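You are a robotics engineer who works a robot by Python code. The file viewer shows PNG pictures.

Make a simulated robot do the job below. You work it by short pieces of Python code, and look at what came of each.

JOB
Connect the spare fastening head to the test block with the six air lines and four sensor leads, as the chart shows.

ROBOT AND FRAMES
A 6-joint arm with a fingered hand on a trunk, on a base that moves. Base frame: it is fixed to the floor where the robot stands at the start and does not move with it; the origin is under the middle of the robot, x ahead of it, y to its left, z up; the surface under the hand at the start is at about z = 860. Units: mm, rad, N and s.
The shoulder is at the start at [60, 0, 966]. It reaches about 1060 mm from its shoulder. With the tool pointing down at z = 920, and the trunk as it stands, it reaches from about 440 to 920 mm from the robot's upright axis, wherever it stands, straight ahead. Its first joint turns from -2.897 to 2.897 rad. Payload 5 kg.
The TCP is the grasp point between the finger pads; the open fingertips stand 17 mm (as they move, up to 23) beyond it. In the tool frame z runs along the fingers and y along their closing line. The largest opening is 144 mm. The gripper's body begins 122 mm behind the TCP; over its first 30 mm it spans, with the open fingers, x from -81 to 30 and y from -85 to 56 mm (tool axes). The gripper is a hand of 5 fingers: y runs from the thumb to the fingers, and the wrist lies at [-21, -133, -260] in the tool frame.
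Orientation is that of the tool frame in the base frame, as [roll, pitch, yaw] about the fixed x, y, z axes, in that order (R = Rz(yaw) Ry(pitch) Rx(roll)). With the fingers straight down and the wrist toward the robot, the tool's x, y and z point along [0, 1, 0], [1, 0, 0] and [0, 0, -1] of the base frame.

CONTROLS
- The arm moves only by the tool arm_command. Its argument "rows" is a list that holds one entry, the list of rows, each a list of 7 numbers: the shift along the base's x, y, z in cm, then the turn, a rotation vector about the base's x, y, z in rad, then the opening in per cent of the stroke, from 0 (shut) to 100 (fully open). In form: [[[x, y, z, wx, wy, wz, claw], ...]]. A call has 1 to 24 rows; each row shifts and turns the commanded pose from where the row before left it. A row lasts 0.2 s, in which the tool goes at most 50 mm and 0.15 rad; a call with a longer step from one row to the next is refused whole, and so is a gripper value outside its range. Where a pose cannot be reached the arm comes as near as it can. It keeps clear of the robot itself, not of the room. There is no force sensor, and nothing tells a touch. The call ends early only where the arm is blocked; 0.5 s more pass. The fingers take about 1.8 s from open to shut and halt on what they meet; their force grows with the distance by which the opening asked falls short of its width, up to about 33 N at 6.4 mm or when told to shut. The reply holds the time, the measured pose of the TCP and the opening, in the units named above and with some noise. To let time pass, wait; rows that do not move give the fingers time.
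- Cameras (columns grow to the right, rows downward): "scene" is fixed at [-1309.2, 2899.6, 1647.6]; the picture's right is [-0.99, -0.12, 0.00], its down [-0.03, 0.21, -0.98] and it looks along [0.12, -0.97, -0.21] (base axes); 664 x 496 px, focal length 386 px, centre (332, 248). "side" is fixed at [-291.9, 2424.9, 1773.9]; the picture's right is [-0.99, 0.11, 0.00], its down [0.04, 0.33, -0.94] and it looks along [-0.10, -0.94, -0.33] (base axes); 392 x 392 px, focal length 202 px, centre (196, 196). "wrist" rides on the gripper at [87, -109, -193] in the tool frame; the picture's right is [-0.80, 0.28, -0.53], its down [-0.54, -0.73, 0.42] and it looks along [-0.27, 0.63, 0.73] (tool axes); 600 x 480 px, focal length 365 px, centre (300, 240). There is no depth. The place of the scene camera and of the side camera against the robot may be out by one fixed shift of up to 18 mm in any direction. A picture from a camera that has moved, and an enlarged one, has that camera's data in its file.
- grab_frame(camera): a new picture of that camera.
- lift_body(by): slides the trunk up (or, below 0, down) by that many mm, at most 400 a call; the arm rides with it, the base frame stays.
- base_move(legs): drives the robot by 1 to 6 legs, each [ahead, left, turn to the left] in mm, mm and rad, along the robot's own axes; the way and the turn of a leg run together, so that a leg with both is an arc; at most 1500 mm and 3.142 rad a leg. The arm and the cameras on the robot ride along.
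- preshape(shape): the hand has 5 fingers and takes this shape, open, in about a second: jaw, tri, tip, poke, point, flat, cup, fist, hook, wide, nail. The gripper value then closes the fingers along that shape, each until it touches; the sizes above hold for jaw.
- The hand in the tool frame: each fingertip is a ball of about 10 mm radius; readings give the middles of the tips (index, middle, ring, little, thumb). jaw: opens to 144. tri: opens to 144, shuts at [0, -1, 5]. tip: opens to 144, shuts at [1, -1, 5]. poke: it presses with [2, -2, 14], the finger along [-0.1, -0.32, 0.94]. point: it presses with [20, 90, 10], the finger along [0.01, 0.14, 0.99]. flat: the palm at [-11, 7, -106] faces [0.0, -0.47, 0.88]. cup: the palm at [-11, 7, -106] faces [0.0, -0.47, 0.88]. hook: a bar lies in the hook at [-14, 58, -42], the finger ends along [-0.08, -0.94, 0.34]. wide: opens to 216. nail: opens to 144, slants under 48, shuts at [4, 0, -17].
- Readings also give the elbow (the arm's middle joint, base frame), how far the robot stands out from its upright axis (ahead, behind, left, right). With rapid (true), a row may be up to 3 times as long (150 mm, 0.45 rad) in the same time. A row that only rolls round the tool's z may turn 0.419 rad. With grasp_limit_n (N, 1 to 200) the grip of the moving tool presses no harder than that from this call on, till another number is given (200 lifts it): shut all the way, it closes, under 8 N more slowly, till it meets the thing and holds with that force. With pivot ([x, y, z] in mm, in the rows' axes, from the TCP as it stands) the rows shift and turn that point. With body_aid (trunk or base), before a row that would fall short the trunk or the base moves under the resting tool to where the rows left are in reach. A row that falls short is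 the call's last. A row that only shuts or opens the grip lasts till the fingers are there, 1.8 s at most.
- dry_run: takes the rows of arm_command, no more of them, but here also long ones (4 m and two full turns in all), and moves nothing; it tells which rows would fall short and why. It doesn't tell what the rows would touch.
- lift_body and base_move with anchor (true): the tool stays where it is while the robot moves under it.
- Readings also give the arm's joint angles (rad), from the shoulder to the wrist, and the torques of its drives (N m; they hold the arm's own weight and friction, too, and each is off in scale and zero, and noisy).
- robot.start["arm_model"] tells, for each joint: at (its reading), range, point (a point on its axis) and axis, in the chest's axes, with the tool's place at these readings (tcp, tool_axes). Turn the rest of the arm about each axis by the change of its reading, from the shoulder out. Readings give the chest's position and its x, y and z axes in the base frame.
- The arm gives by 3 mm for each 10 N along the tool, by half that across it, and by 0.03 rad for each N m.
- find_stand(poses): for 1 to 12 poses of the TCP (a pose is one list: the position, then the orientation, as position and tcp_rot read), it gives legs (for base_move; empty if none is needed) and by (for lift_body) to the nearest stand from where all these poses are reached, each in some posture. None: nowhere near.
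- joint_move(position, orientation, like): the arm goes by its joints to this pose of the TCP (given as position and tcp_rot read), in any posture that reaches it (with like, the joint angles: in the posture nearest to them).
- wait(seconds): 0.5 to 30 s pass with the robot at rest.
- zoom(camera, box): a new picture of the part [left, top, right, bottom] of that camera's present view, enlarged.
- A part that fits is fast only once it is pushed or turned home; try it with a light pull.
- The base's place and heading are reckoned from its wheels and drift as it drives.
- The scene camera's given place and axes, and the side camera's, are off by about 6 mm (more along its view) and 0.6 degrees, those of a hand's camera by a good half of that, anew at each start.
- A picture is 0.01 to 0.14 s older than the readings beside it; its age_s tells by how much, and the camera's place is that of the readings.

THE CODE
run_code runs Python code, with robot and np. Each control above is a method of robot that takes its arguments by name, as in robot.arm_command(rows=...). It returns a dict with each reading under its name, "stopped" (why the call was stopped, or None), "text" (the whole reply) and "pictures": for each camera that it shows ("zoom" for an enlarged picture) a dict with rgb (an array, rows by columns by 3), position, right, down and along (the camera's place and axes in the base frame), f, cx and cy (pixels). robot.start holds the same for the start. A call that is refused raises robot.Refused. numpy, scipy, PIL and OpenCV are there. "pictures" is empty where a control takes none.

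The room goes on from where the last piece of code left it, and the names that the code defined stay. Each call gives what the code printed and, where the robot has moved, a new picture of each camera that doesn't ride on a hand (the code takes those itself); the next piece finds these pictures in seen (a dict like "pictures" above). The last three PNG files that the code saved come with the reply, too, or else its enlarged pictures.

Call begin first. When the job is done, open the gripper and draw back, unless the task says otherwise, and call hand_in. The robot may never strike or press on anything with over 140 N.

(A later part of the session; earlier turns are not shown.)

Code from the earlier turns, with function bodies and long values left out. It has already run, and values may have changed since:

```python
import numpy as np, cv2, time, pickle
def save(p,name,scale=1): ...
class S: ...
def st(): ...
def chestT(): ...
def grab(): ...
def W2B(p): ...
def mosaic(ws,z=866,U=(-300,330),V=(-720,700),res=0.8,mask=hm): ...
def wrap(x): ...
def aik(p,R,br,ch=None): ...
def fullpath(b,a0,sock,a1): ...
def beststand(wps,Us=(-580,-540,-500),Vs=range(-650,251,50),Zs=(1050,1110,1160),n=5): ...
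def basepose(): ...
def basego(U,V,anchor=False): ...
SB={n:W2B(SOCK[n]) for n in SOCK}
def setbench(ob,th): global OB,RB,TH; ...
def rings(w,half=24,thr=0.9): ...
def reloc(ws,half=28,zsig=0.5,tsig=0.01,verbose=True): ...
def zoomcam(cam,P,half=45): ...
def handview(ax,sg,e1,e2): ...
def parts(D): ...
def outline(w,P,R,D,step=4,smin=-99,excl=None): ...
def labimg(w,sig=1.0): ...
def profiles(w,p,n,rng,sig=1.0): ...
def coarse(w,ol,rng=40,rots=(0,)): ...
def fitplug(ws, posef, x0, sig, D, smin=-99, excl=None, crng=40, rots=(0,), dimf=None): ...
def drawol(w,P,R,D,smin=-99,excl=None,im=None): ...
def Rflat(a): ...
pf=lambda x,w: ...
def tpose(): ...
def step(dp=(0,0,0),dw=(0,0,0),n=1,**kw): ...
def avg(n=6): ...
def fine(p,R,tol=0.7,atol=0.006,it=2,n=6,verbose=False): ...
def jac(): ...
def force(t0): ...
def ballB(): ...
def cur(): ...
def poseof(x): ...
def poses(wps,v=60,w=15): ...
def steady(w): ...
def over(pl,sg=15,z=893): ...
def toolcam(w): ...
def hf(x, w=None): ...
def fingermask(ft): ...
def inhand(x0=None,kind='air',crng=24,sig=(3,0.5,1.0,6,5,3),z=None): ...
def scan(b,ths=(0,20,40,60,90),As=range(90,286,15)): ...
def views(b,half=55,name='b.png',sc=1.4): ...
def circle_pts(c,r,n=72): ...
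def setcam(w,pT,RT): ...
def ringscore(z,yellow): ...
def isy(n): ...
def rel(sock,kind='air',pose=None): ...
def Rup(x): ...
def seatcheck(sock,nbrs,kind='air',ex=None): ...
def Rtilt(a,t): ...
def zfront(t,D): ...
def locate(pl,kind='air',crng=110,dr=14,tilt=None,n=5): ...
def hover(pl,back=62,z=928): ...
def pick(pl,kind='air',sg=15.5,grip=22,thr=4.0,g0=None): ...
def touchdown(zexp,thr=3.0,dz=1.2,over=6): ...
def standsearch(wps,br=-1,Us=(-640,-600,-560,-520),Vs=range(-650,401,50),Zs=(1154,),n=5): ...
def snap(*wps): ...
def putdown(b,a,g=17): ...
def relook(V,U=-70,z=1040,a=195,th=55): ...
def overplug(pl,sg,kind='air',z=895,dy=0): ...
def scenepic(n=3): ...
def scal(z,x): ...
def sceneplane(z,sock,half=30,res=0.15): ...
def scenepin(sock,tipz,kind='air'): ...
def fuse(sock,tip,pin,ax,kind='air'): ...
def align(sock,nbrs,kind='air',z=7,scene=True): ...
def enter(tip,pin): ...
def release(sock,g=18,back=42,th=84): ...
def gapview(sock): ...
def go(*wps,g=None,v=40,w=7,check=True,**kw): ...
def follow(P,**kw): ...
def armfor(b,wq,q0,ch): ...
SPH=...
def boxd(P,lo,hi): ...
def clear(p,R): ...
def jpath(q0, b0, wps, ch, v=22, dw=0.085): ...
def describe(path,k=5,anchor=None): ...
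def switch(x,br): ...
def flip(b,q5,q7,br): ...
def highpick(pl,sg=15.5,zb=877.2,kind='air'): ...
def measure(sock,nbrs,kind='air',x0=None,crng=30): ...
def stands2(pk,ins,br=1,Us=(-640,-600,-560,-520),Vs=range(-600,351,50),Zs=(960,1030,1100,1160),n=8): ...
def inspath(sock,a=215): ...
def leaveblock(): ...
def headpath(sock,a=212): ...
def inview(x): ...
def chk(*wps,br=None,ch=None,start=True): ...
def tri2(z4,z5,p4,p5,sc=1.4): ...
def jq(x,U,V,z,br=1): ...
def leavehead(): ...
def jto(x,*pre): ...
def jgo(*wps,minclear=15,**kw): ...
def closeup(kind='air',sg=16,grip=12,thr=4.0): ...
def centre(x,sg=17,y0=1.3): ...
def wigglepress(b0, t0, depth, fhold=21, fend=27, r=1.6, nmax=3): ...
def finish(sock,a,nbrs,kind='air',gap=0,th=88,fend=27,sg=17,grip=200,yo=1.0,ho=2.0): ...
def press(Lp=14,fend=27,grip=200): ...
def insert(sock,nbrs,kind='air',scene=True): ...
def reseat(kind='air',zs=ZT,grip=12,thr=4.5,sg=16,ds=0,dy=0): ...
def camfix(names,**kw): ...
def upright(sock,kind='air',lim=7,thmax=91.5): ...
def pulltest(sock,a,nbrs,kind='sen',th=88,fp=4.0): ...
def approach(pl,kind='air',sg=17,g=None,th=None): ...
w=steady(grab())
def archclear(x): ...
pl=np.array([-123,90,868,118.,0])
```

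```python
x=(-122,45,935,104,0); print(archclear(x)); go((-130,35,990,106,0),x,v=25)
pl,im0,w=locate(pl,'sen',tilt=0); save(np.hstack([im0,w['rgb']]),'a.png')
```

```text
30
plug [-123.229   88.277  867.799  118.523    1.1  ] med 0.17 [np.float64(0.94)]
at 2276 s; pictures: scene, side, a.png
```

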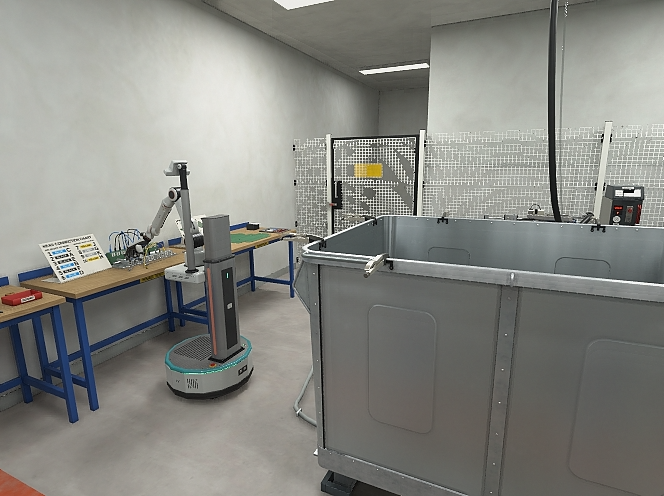

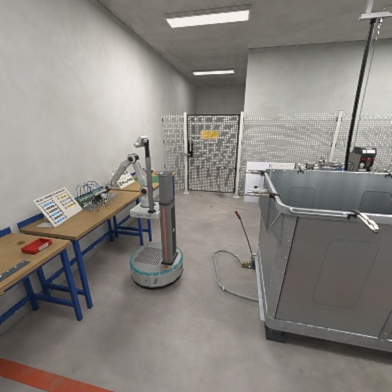

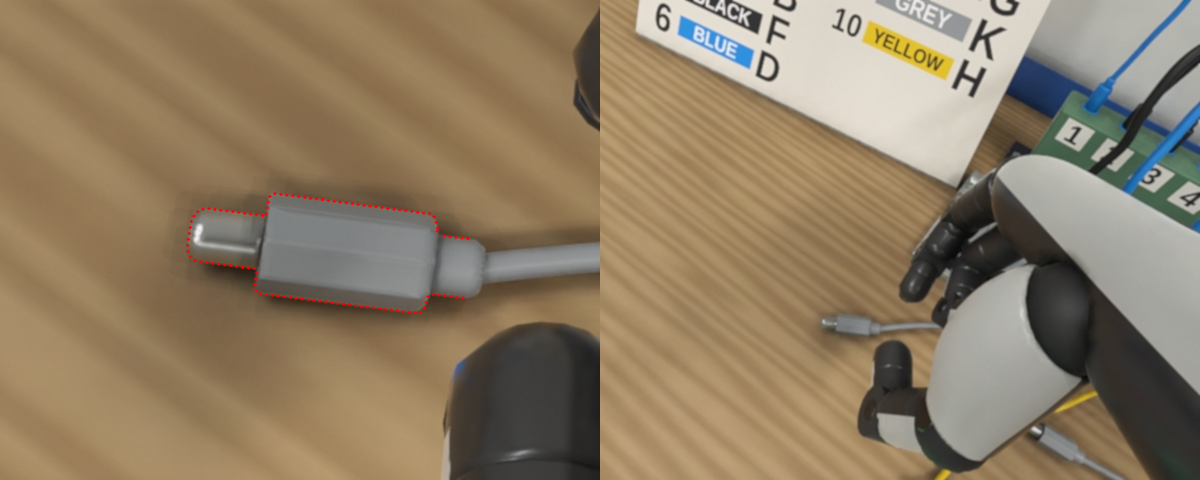

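```python
hv=lambda a:np.array([np.cos(np.radians(a)),np.sin(np.radians(a))])
b=pl[:2]-15.5*hv(pl[3]); pl2=np.r_[b+15.5*hv(110),pl[2],110,0]
x,im=approach(pl2,'sen',sg=15.5,th=-3,g=18); save(im,'a.png')
```

```text
over [ 0.916 -1.41  -0.777]
inhand [ 13.229   3.385 -19.023   2.885   9.227   6.277] med 0.19 [np.float64(0.77)] ymid -0.3 w 25.0 tip px [116.283 402.108]
at 2283 s; pictures: scene, side, a.png
```

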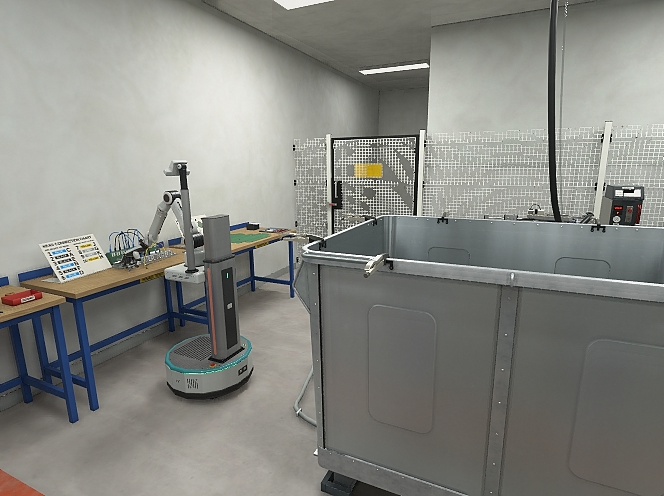

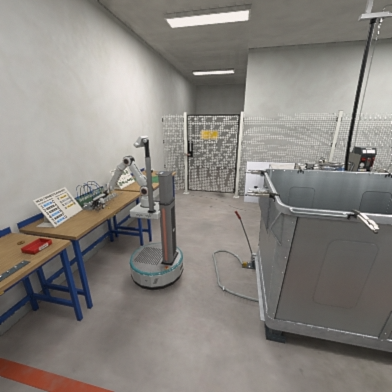

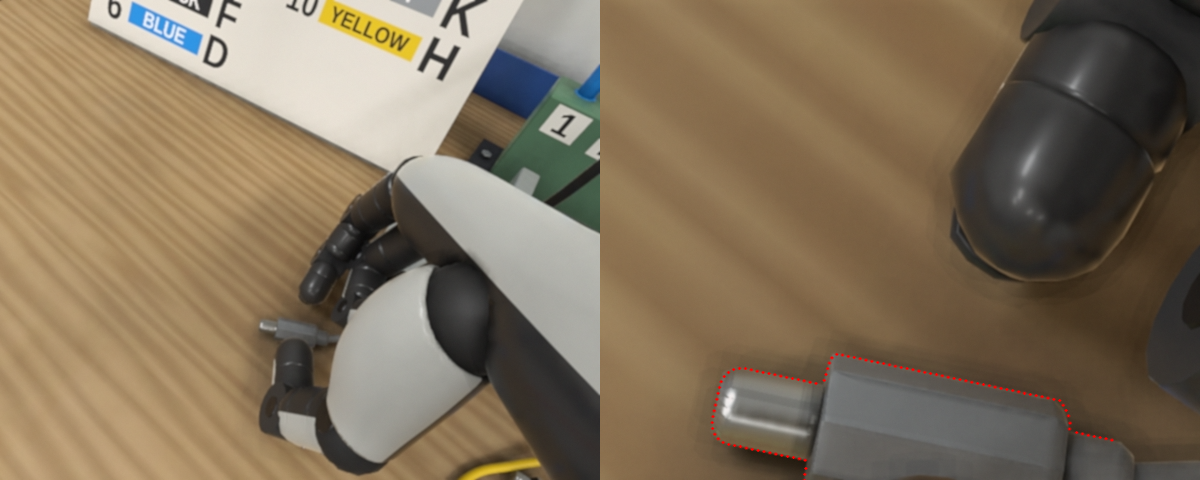

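```python
centre(x,15.5,y0=3.7); im=closeup('sen',sg=15.5); w=grab(); save(np.hstack([im,w['rgb']]),'a.png'); print(cur())
```

```text
touch  [876.8 877.5 F0.6] [875.4 876.0 F0.1] [874.0 874.7 F-0.1] [872.6 874.3 F-0.5] [871.2 871.8 F0.9] [869.8 872.1 F7.2]
grip 10.7 8.1
inhand [16.176  4.127 -5.786  3.481  7.176  3.176] med 0.35 [np.float64(0.72)] ymid 1.9 w 8.6 tip px [106.118 342.12 ]
[-115.685   74.347  900.461  110.428   -2.861]
at 2298 s; pictures: scene, side, a.png
```

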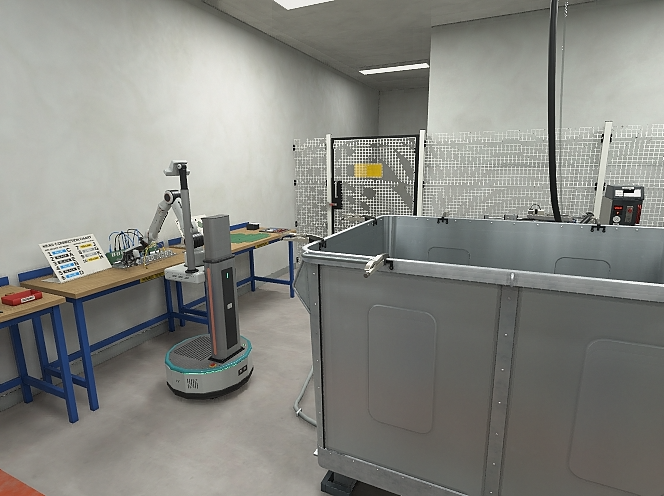

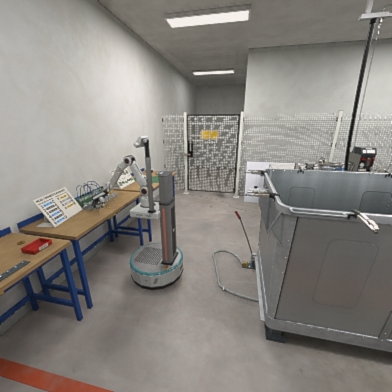

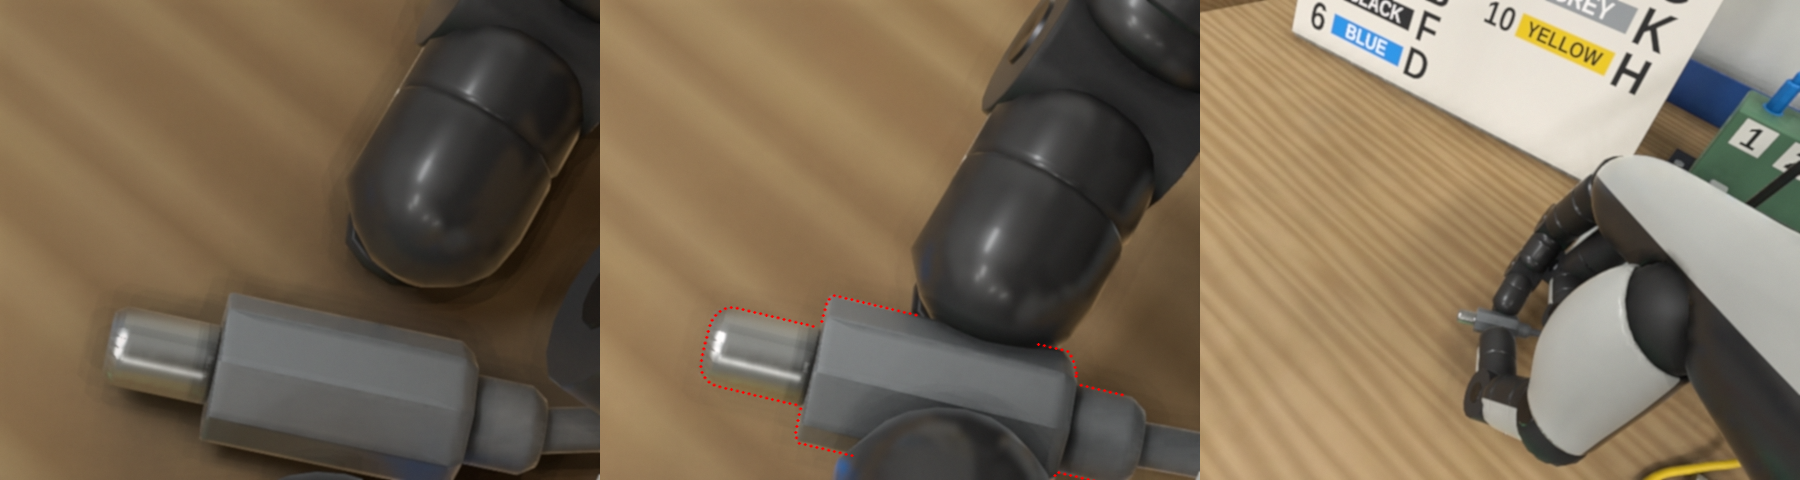

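```python
go((-150,20,950,108,-4),(-185,-60,1020,118,-9),(-190,-130,1100,130,-15),v=25)
wps=[(-150,-200,1235,0.6,0.7,0.3),(-60,-270,1280,0.6,0.77,0.8)]
describe(jpath(S.q,ballB(),wps,chestT()),4,'G')
x,im=inhand(S.hx,'sen',crng=40,sig=(3,1,1,15,6,20)); save(im,'a.png'); z4,z5=views((-20,-200,1000),half=50)
```

```text
[-189. -132. 1104.] pin [-0.56  0.79  0.26] y [ 0.81  0.59 -0.03] q [ 0.52  0.29  1.72  0.27  1.75 -1.72] head 195 L 267
[-183. -143. 1126.] pin [-0.3   0.92  0.25] y [ 0.94  0.33 -0.12] q [ 0.54  0.17  1.79  0.32  1.57 -1.38] head 216 L 274
[-176. -154. 1148.] pin [0.01 0.97 0.25] y [ 0.98  0.03 -0.17] q [ 0.56  0.05  1.87  0.38  1.4  -1.05] head 238 L 283
[-170. -166. 1170.] pin [0.31 0.91 0.29] y [ 0.95 -0.26 -0.19] q [ 0.57 -0.07  1.95  0.43  1.22 -0.71] head 261 L 295
[-163. -177. 1192.] pin [0.56 0.75 0.36] y [ 0.83 -0.52 -0.21] q [ 0.58 -0.18  2.04  0.49  1.05 -0.37] head 282 L 307
[-157. -189. 1213.] pin [0.72 0.52 0.46] y [ 0.67 -0.7  -0.25] q [ 0.56 -0.28  2.12  0.54  0.87 -0.04] head 300 L 319
[-150. -200. 1235.] pin [0.78 0.25 0.57] y [ 0.49 -0.81 -0.31] q [ 0.54 -0.37  2.2   0.6   0.7   0.3 ] head 313 L 331
[ -90. -247. 1265.] pin [ 0.79 -0.09  0.61] y [ 0.33 -0.77 -0.55] q [ 0.56 -0.18  1.99  0.6   0.75  0.63] head 306 L 327
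[ -60. -270. 1280.] pin [ 0.77 -0.25  0.59] y [ 0.27 -0.71 -0.65] q [ 0.56 -0.09  1.88  0.6   0.77  0.8 ] head 306 L 332
inhand [17.281  1.201 -6.944 -9.686  2.767 11.172] med 0.37 [np.float64(0.87)] ymid 1.8 w 6.6 tip px [111.75  301.252]
at 2301 s; pictures: scene, side, a.png, b.png
```

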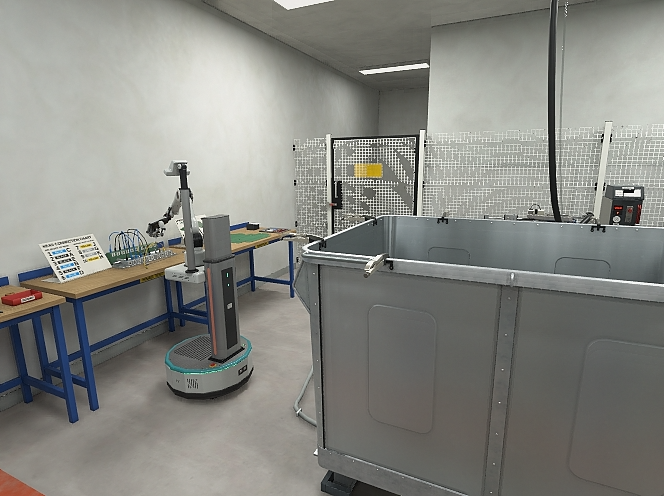

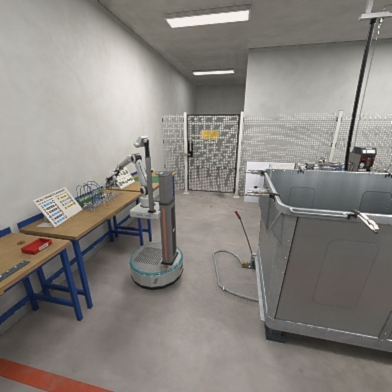

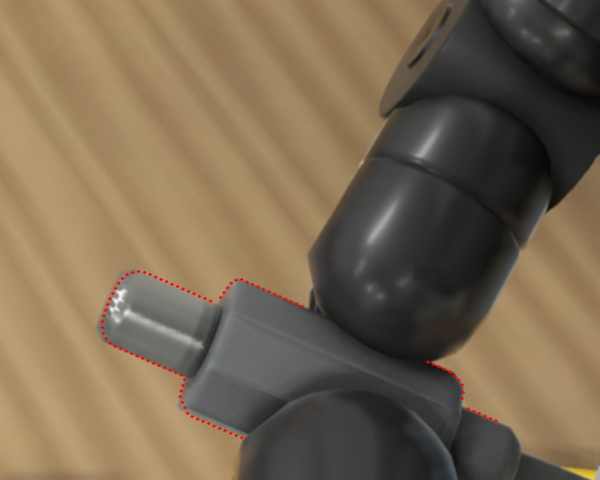

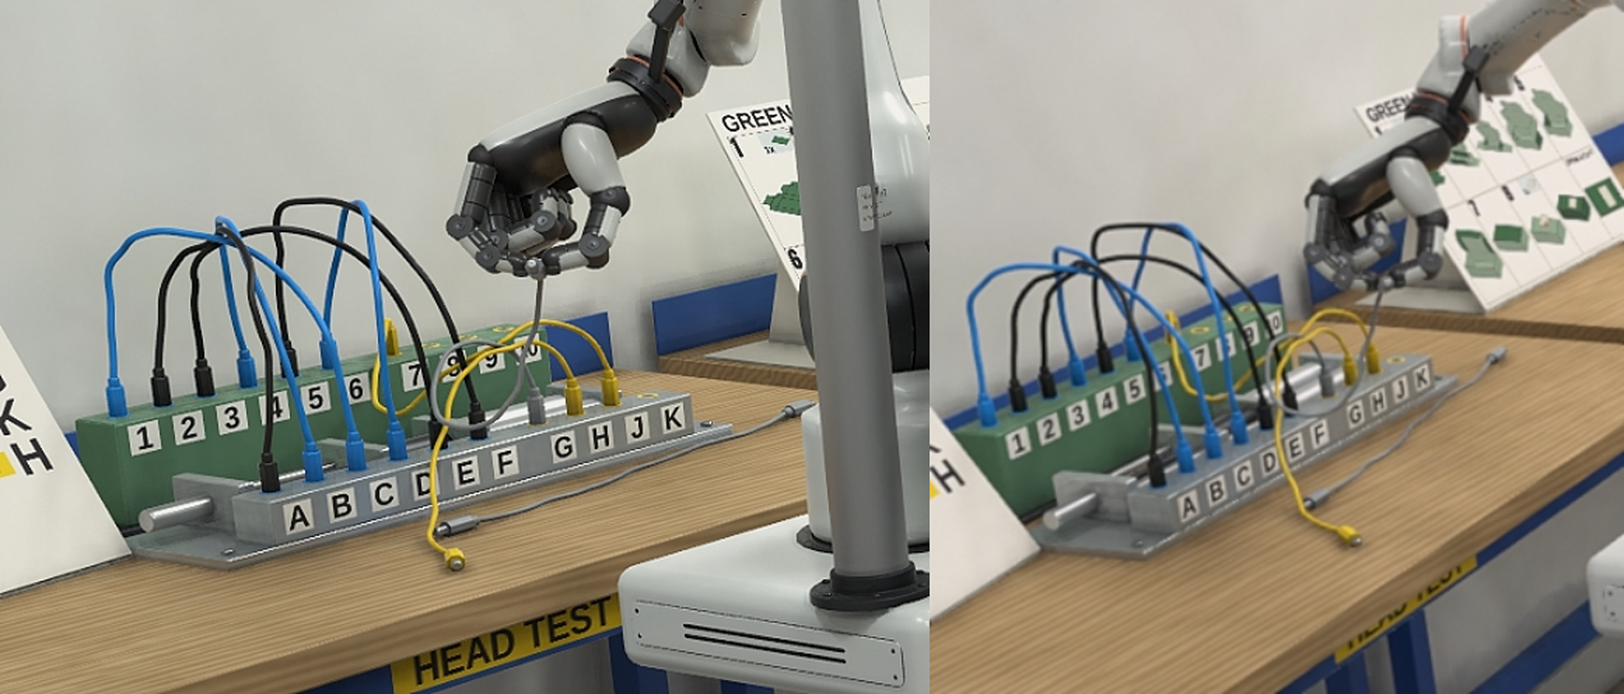

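```python
jgo(*wps); avg(2)
x,im=inhand(S.hx,'sen',crng=40,sig=(3,1,1,15,6,20)); save(im,'a.png'); z4,z5=views((-20,-280,1100),half=55)
```

```text
inhand [17.822  1.938 -6.054 -3.035 -0.301 11.759] med 0.46 [np.float64(0.92)] ymid 2.4 w 6.5 tip px [104.382 301.591]
at 2309 s; pictures: scene, side, a.png, b.png
```

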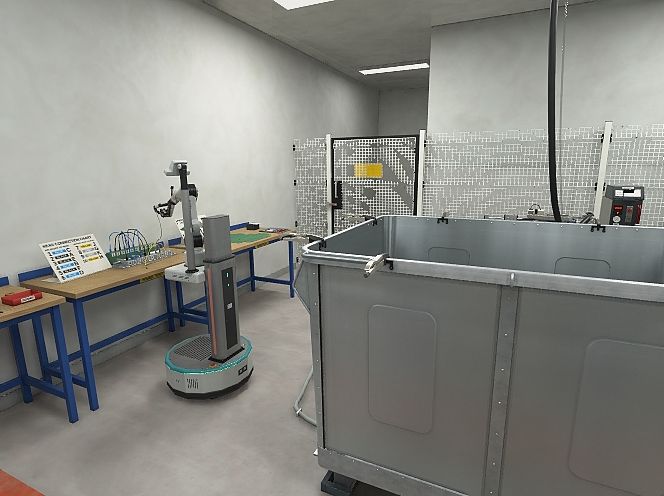

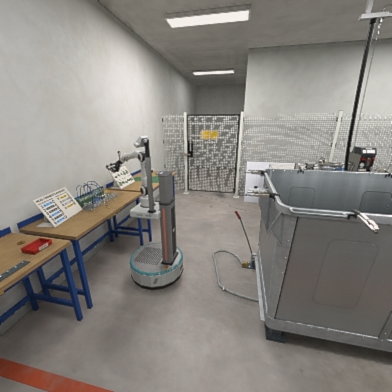

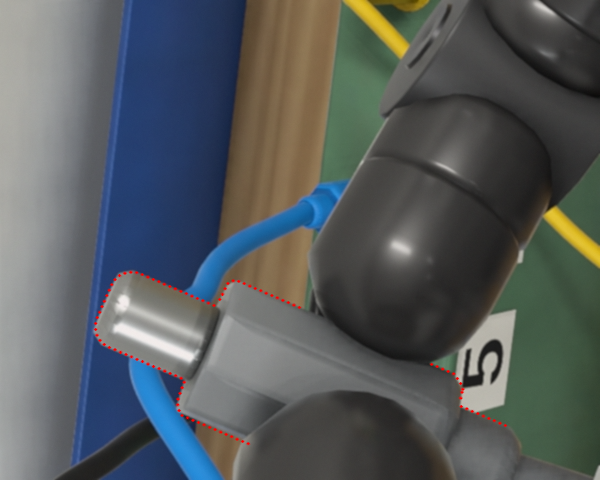

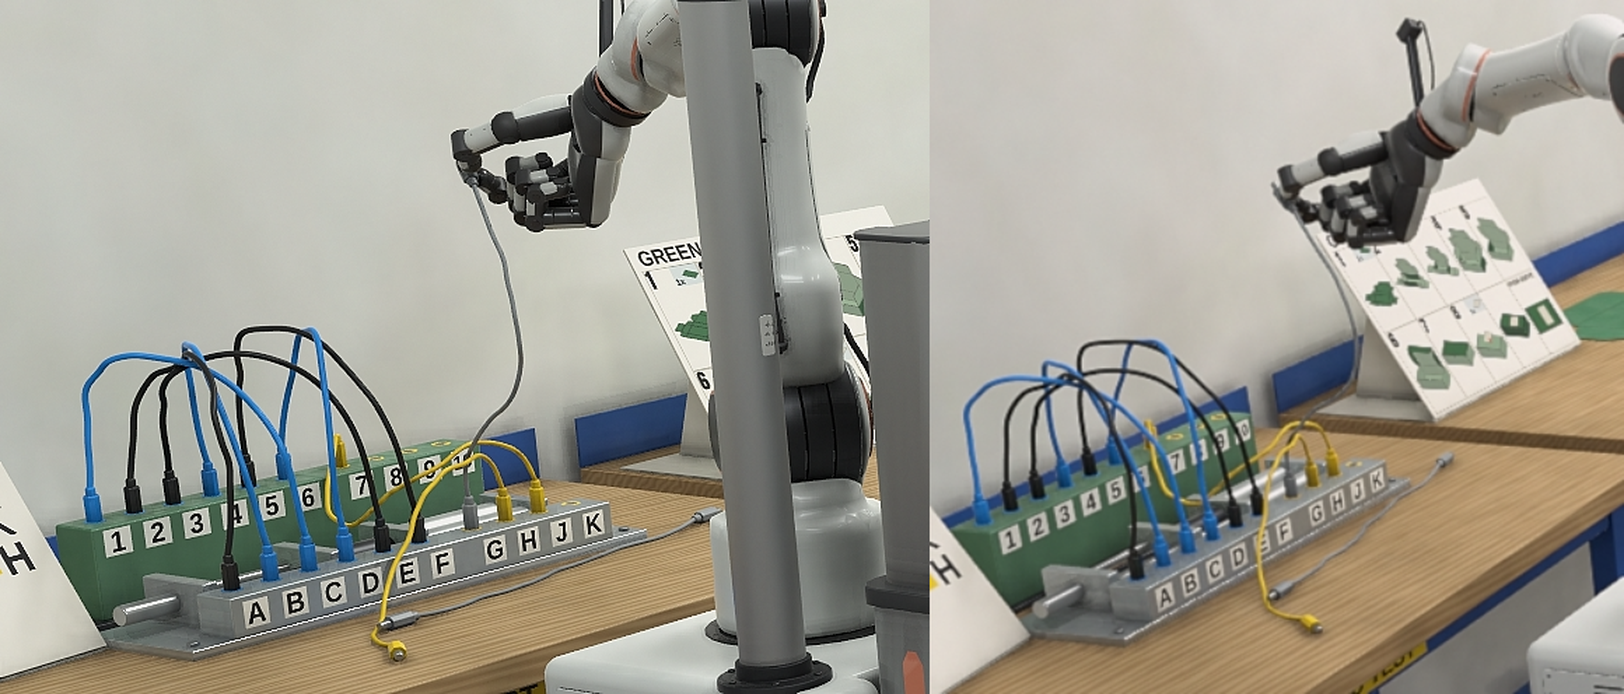

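```python
basego(-645,-365,anchor=True); avg(3); print(ballB(),S.q,S.w)
sV=-316
q1=aik(*poseof(np.array((170,sV-40,1105,218,80.))),1); print(q1)
wps=[(-10,-265,1295,0.6,0.8,1.1),(100,sV-7,1275,0.65,1.1,1.9),(172,sV-47,1175,0.65,1.55,2.45),(170,sV-40,1105,*q1[4:])]
describe(jpath(S.q,ballB(),wps,chestT()),4,'G')
```

```text
base (array([-641.253, -357.346]), np.float64(-0.01405302820450599))
[ -58.597 -266.146 1278.646] [-0.248 -0.466  0.     2.21  -0.536  0.583  2.382] 6.5
[0.305 0.918 0.    0.851 0.502 1.96  2.603]
[ -56. -266. 1280.] pin [ 0.78 -0.24  0.57] y [ 0.27 -0.7  -0.67] q [-0.23 -0.45  2.19 -0.46  0.6   2.3 ] head 306 L 331
[ -43. -266. 1284.] pin [ 0.83 -0.22  0.51] y [ 0.27 -0.65 -0.71] q [-0.15 -0.4   2.11 -0.18  0.65  1.98] head 309 L 334
[ -31. -266. 1288.] pin [ 0.86 -0.19  0.48] y [ 0.3  -0.58 -0.76] q [-0.06 -0.35  2.06  0.1   0.71  1.66] head 310 L 337
[ -19. -265. 1292.] pin [ 0.87 -0.15  0.48] y [ 0.35 -0.49 -0.8 ] q [ 0.02 -0.29  2.02  0.39  0.76  1.34] head 308 L 339
[   1. -271. 1293.] pin [ 0.88 -0.21  0.43] y [ 0.34 -0.36 -0.87] q [ 0.09 -0.21  1.99  0.6   0.83  1.18] head 304 L 339
[  45. -294. 1285.] pin [ 0.87 -0.47  0.13] y [ 0.09 -0.1  -0.99] q [ 0.14 -0.07  1.85  0.62  0.95  1.5 ] wall 277 L 338
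[  89. -317. 1277.] pin [ 0.76 -0.61 -0.22] y [-0.12  0.2  -0.97] q [0.17 0.08 1.7  0.64 1.07 1.82] wall 234 L 345
[ 131. -340. 1232.] pin [ 0.53 -0.55 -0.64] y [-0.35  0.55 -0.76] q [0.23 0.3  1.49 0.65 1.29 2.14] wall 181 L 328
[ 172. -363. 1175.] pin [ 0.19 -0.32 -0.93] y [-0.48  0.8  -0.37] q [0.29 0.59 1.21 0.65 1.55 2.45] wall 133 L 311
[ 170. -357. 1119.] pin [-0.07 -0.14 -0.99] y [-0.6   0.8  -0.07] q [0.3  0.85 0.94 0.53 1.88 2.57] wall 126 L 271
[ 170. -356. 1105.] pin [-0.14 -0.11 -0.98] y [-0.62  0.79 -0.  ] q [0.3  0.92 0.85 0.5  1.96 2.6 ] wall 126 L 262
at 2317 s; pictures: scene, side
```

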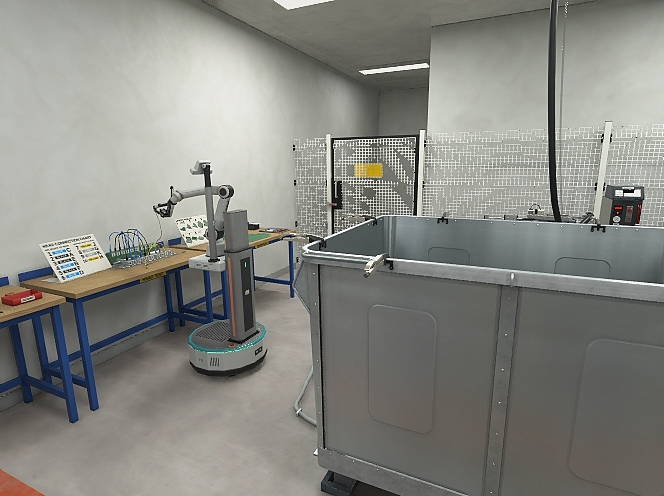

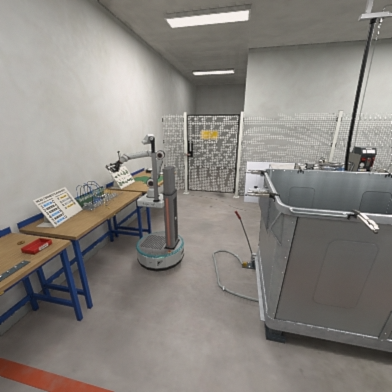

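```python
wps=[(-10,-265,1290,0.6,0.8,1.1),(100,sV-7,1258,0.65,1.1,1.9),(172,sV-47,1160,0.65,1.55,2.45),(170,sV-40,1105,*q1[4:])]
jgo(*wps); avg(3); w=steady(grab()); reloc([w]); x,im=inhand(S.hx,'sen',crng=40,sig=(3,1,1,15,6,20)); save(np.hstack([im,w['rgb']]),'a.png'); z4,z5=views((90,-300,1080),half=45)
```

```text
reloc ['8', '9', '10'] shift [ 0.341  6.966 -0.253] dth -0.0001 rms px 0.30
inhand [17.81   1.758 -7.553 -2.569  0.706 11.891] med 0.18 [np.float64(0.84)] ymid 2.4 w 5.8 tip px [102.265 308.523]
at 2327 s; pictures: scene, side, a.png, b.png
```

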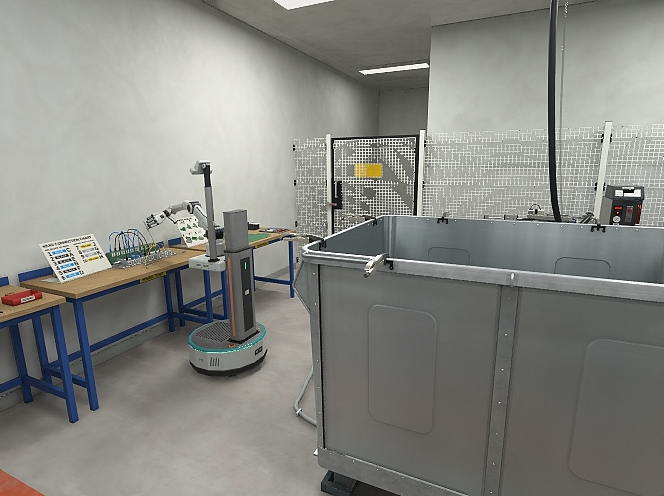

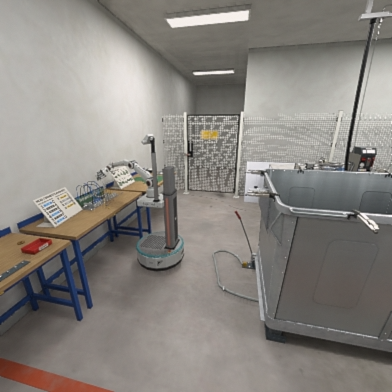

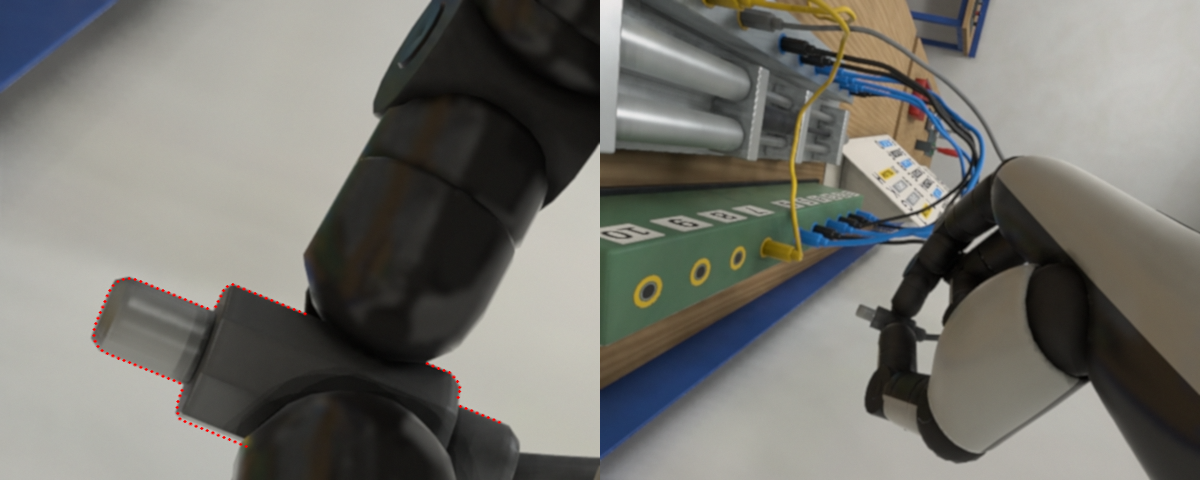

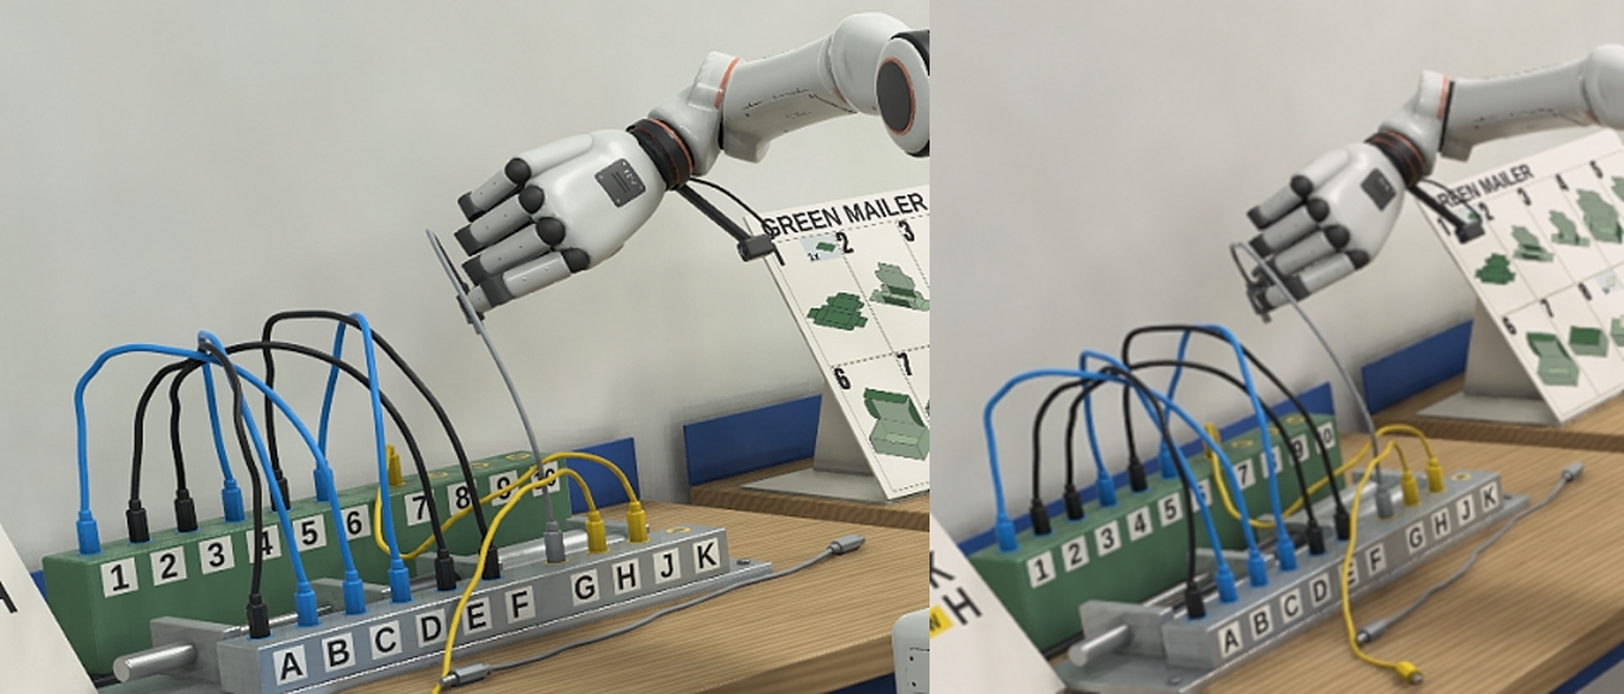

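```python
s=SB['8']; go((s[0]-5,s[1]-25,s[2]+90,216,88),(s[0]-5,s[1]-3,s[2]+68,215,90),v=15); ok=insert('8',['8','9','10'],'sen'); print(ok,cur())
```

```text
inhand [17.938  1.412 -7.755 -3.416  0.155 12.098] med 0.31 [np.float64(0.91)] ymid 2.4 w 5.7 tip px [102.706 304.552]
camfix [('8', np.float32(0.87)), ('9', np.float32(0.85)), ('10', np.float32(0.86))] cam shift [-2.156 -1.276 -0.013] rot [ 3.022  0.68  -3.458] med 0.32 bias 1.05
tip rel [-0.541 -2.919 40.51 ] pinch axis pt [ 0.932 -1.793 69.389] tilt 3.7 axis [-0.051 -0.039 -0.998]
tip rel [-0.541 -2.919 40.51 ] pinch axis pt [ 0.932 -1.793 69.389] tilt 3.7 axis [-0.051 -0.039 -0.998]
upright -> [214.817  91.449]
inhand [17.927  1.324 -7.941 -3.147  0.043 11.937] med 0.33 [np.float64(0.91)] ymid 2.4 w 5.7 tip px [102.839 304.7  ]
camfix [('8', np.float32(0.87)), ('9', np.float32(0.85)), ('10', np.float32(0.88))] cam shift [-1.498 -1.439  0.4  ] rot [ 1.648  0.056 -2.412] med 0.31 bias 1.02
tip rel [-0.398 -2.457 40.602] pinch axis pt [ 0.371 -2.084 69.516] tilt 1.7 axis [-0.027 -0.013 -1.   ]
tip rel [-0.398 -2.457 40.602] pinch axis pt [ 0.371 -2.084 69.516] tilt 1.7 axis [-0.027 -0.013 -1.   ]
inhand [17.94   1.42  -7.741 -3.226  0.035 11.878] med 0.32 [np.float64(0.93)] ymid 2.4 w 5.7 tip px [102.693 304.51 ]
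camfix [('8', np.float32(0.75)), ('9', np.float32(0.77)), ('10', np.float32(0.81))] cam shift [-1.31  -0.258  0.831] rot [ 1.729  2.156 -0.748] med 0.33 bias 0.77
tip rel [-0.137  0.312  7.63 ] pinch axis pt [ 0.738  0.702 36.553] tilt 1.9 axis [-0.03  -0.013 -0.999]
scene: pin at 1.50 mm (score 28) along [-0.62  -0.785]
  range correction -1.8
inhand [17.943  1.432 -7.723 -3.152  0.001 11.866] med 0.30 [np.float64(0.92)] ymid 2.4 w 5.7 tip px [102.644 304.529]
camfix [('8', np.float32(0.73)), ('9', np.float32(0.75)), ('10', np.float32(0.81))] cam shift [-1.462 -0.758  0.309] rot [ 2.713  2.37  -0.581] med 0.39 bias 0.78
tip rel [1.724 2.014 6.577] pinch axis pt [ 2.579  2.363 35.505] tilt 1.8 axis [-0.03  -0.012 -0.999]
scene: pin at -0.45 mm (score 31) along [-0.62  -0.785]
  range correction -2.4
fused tip [ 0.6   -0.077  6.577]
enter  [-1.7 F1.0] [-3.5 F3.0] [-4.4 F3.7] [-3.7 F5.6] [-5.4 F6.1] w 5.9 ok True
wiggle  [-6.5 F10] [-8.7 F13] [-9.1 F15] [-11.7 F11] [-13.1 F16] [-13.2 F18] [-13.4 F23] W (-13.4 -4,0,23) (-14.8 -5,-3,22) (-14.9 -9,3,22) (-14.8 -6,4,21) (-14.8 -4,1,21) [-14.8 F22] [-14.2 F25] [-14.8 F28]
w 2.5
True [ 157.267 -357.499  982.971  214.828   83.771]
at 2365 s; pictures: scene, side, a.png, c.png
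```

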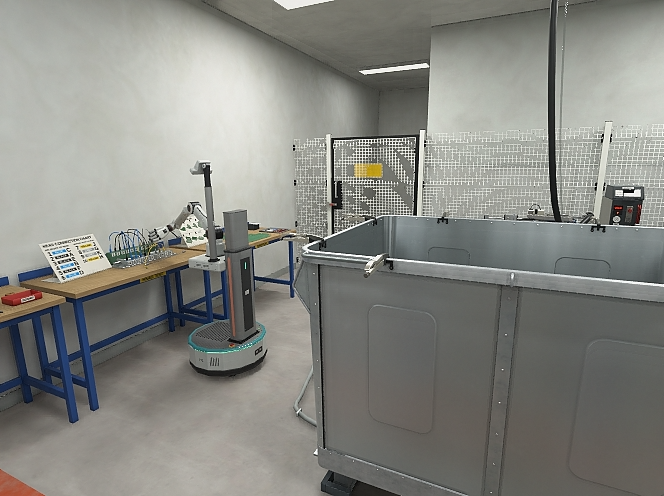

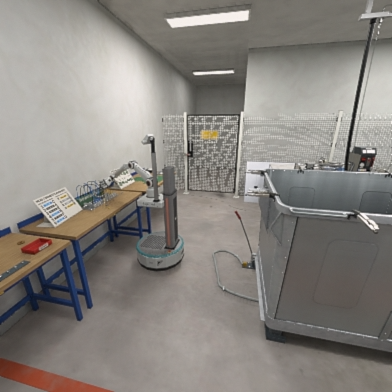

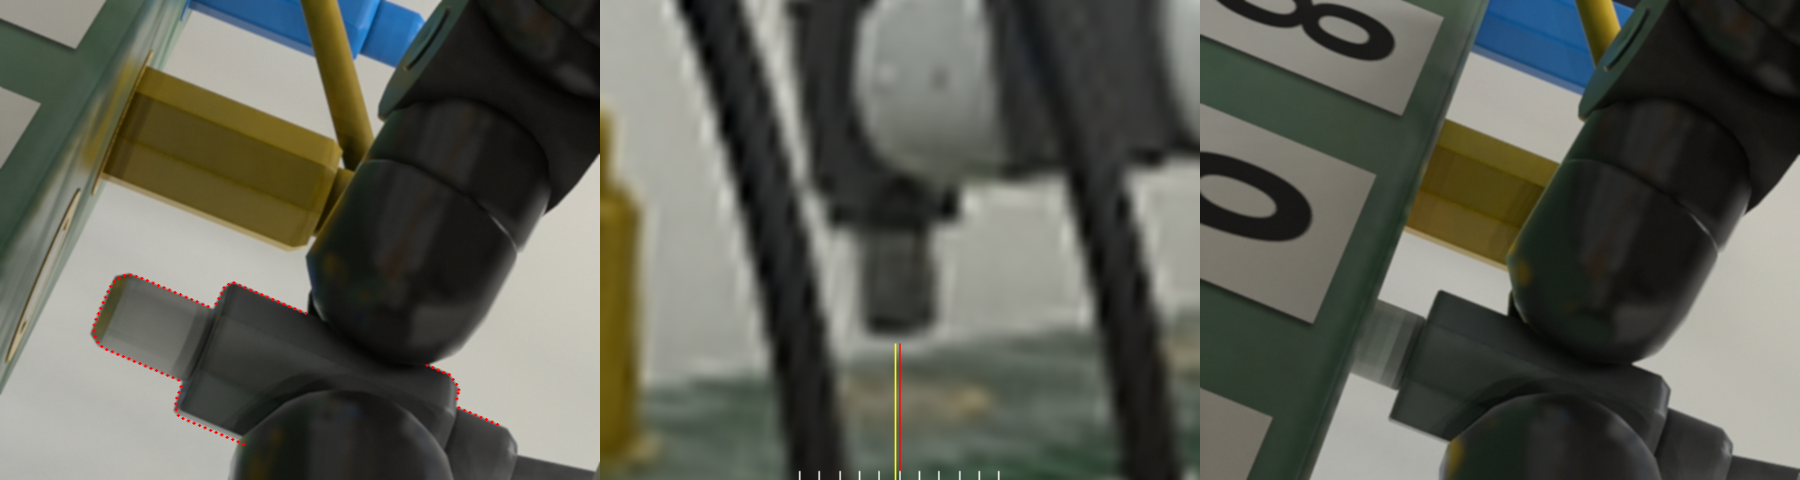

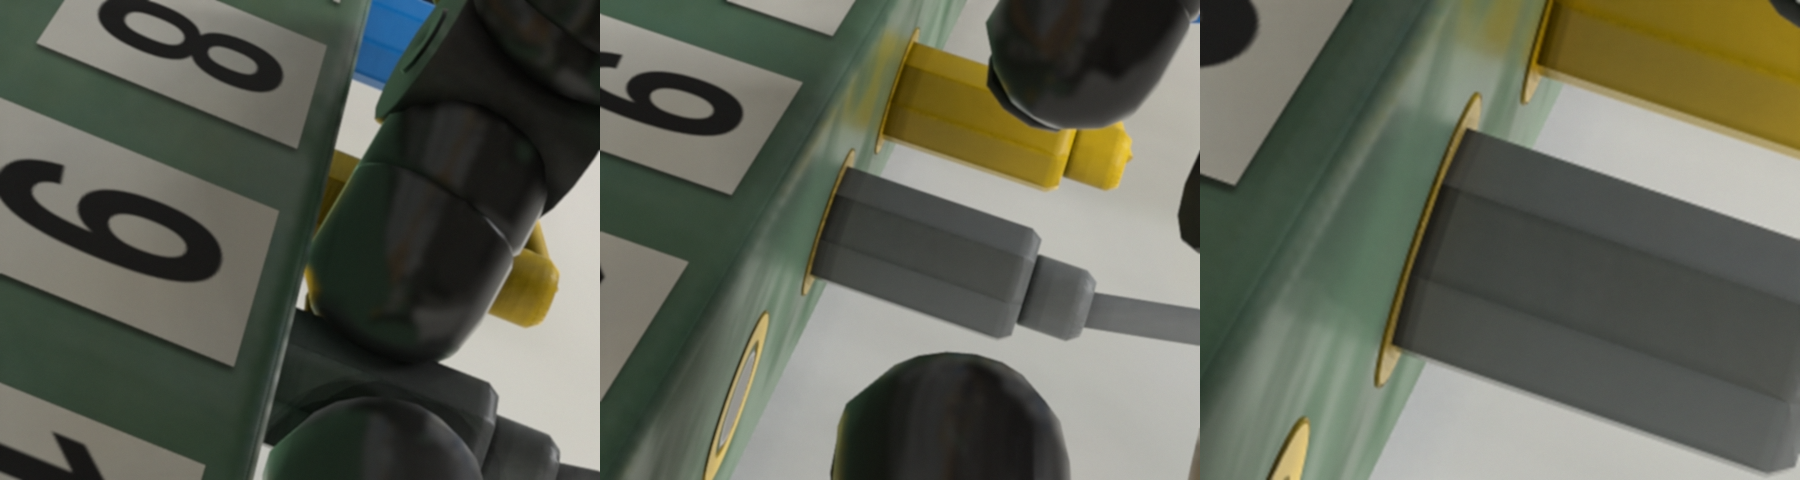

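```python
leaveblock(); avg(1); w=steady(grab()); reloc([w]); save(w['rgb'],'a.png',1.6); z4,z5=views((0,-300,960),half=50); print(cur(),S.q)
for bu,bv in [(-709,-256),(-641,-357),(-700,-330)]:
    print(bu,bv,[jq(x,bu,bv,1104) for x in [(-27,-552,872,275,-3),(-32,-505,928,275,0),(-60,-530,1040,275,0)]])
```

```text
reloc: too few rings 1
[ 104.118 -507.452 1139.172  215.398   70.192] [0.499 0.897 0.    0.723 0.152 2.314 2.543]
-709 -256 [(array([ 0.22,  1.37,  0.42, -1.45,  2.41,  2.03]), np.float64(0.38)), (array([ 0.17,  1.2 ,  0.59, -1.42,  2.47,  2.  ]), np.float64(0.39)), (array([ 0.21,  0.99,  0.68, -1.61,  2.65,  1.77]), np.float64(0.21))]
-641 -357 [(array([ 0.1 ,  0.97,  1.17, -1.09,  1.99,  2.55]), np.float64(0.45)), (array([ 0.04,  0.86,  1.2 , -1.09,  2.12,  2.46]), np.float64(0.54)), (array([ 0.08,  0.66,  1.25, -1.26,  2.33,  2.24]), np.float64(0.54))]
-700 -330 [(array([ 0.12,  1.2 ,  0.73, -1.28,  2.26,  2.28]), np.float64(0.6)), (array([ 0.08,  1.09,  0.79, -1.3 ,  2.39,  2.19]), np.float64(0.47)), (array([ 0.12,  0.88,  0.88, -1.48,  2.58,  1.96]), np.float64(0.28))]
at 2368 s; pictures: scene, side, a.png, b.png
```

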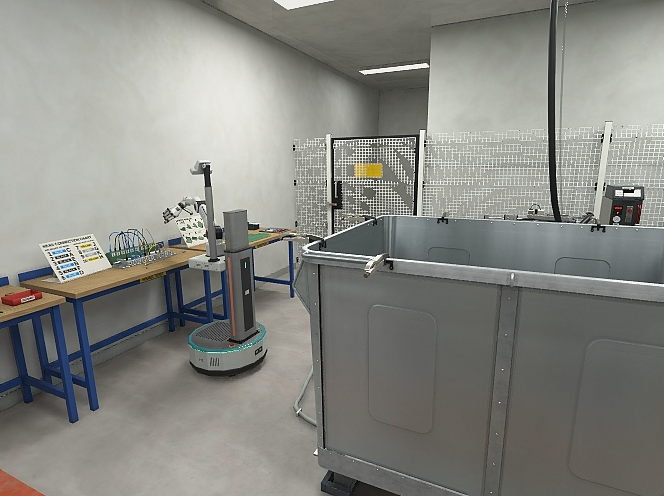

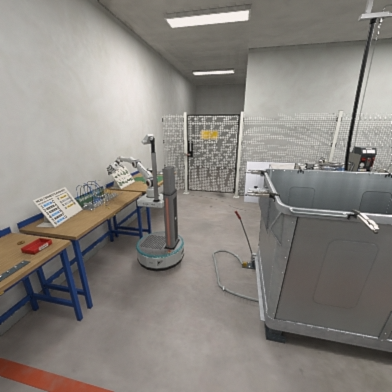

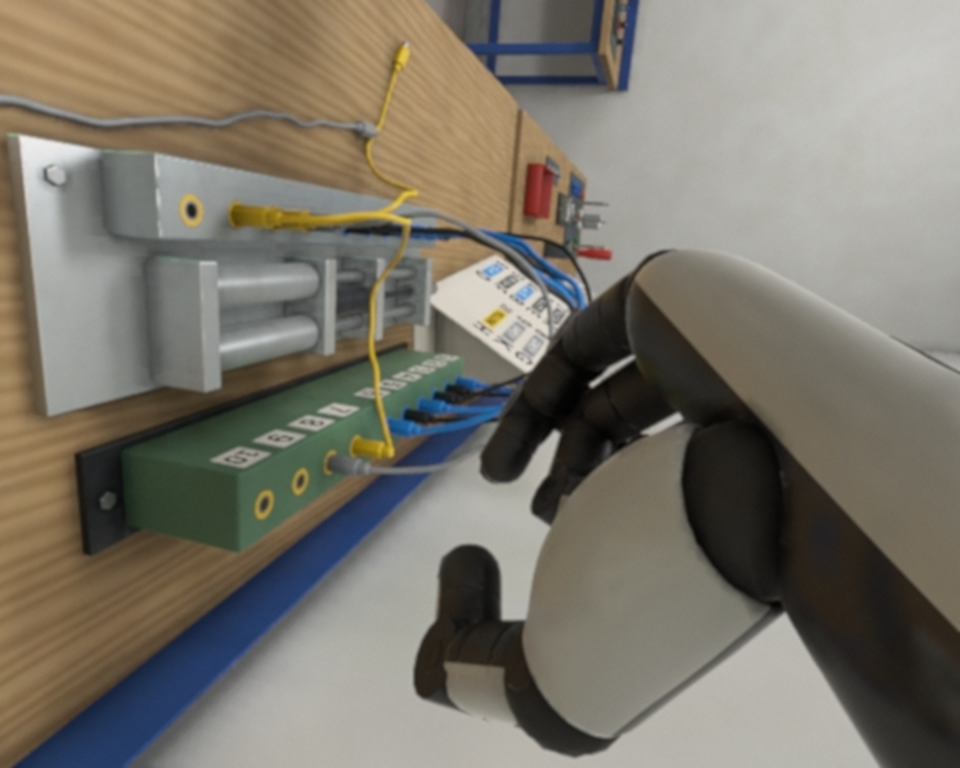

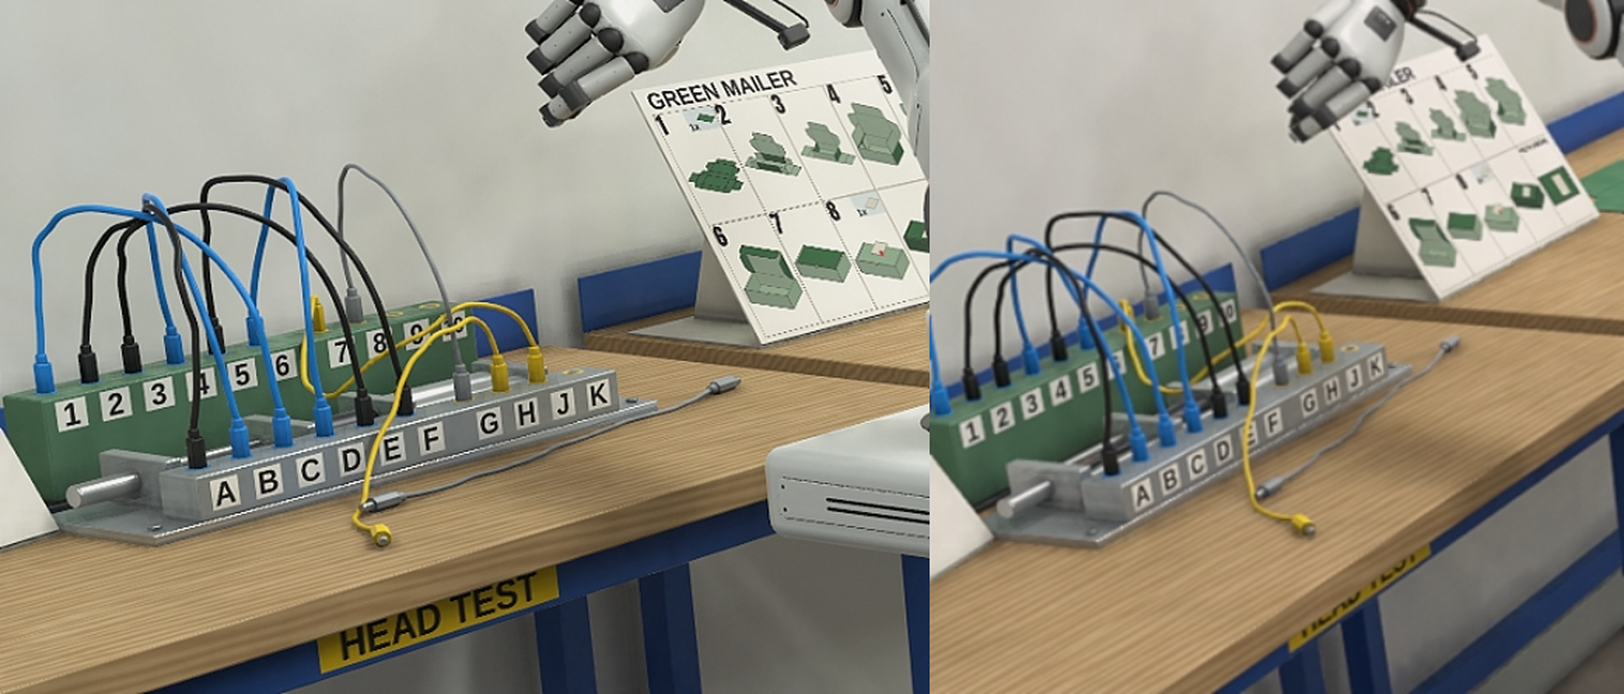

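```python
x=(-40,-515,1040,272,0); q=aik(*poseof(np.array(x,float)),1); describe(jpath(S.q,ballB(),[(40,-540,1130,-0.5,2.3,2.4),(*x[:3],*q[4:])],chestT()),4)
jto(x,(40,-540,1130,-0.5,2.3,2.4)); avg(2); w=steady(grab()); save(w['rgb'],'a.png',1.6); save(mosaic([w],V=(-700,-300),U=(-250,150),res=0.5),'b.png')
```

```text
[  96. -512. 1138.] pin [-0.28 -0.27 -0.92] y [-0.6   0.8  -0.05] q [0.49 0.87 0.74 0.07 2.31 2.53] block 192 
[  64. -528. 1133.] pin [-0.27 -0.58 -0.77] y [-0.69  0.67 -0.26] q [ 0.42  0.76  0.79 -0.26  2.31  2.45] block 207 
[  32. -538. 1121.] pin [-0.24 -0.81 -0.54] y [-0.81  0.47 -0.35] q [ 0.33  0.69  0.87 -0.58  2.32  2.38] head 208 
[   0. -528. 1085.] pin [-0.17 -0.94 -0.3 ] y [-0.93  0.25 -0.25] q [ 0.21  0.69  0.97 -0.9   2.38  2.31] head 179 
[ -32. -518. 1049.] pin [-0.02 -1.   -0.06] y [-1.    0.02 -0.06] q [ 0.07  0.72  1.1  -1.23  2.44  2.23] head 152 
[ -40. -515. 1040.] pin [ 0.04 -1.   -0.  ] y [-1.   -0.04  0.  ] q [ 0.04  0.73  1.13 -1.31  2.46  2.21] head 144
at 2374 s; pictures: scene, side, a.png, b.png
```

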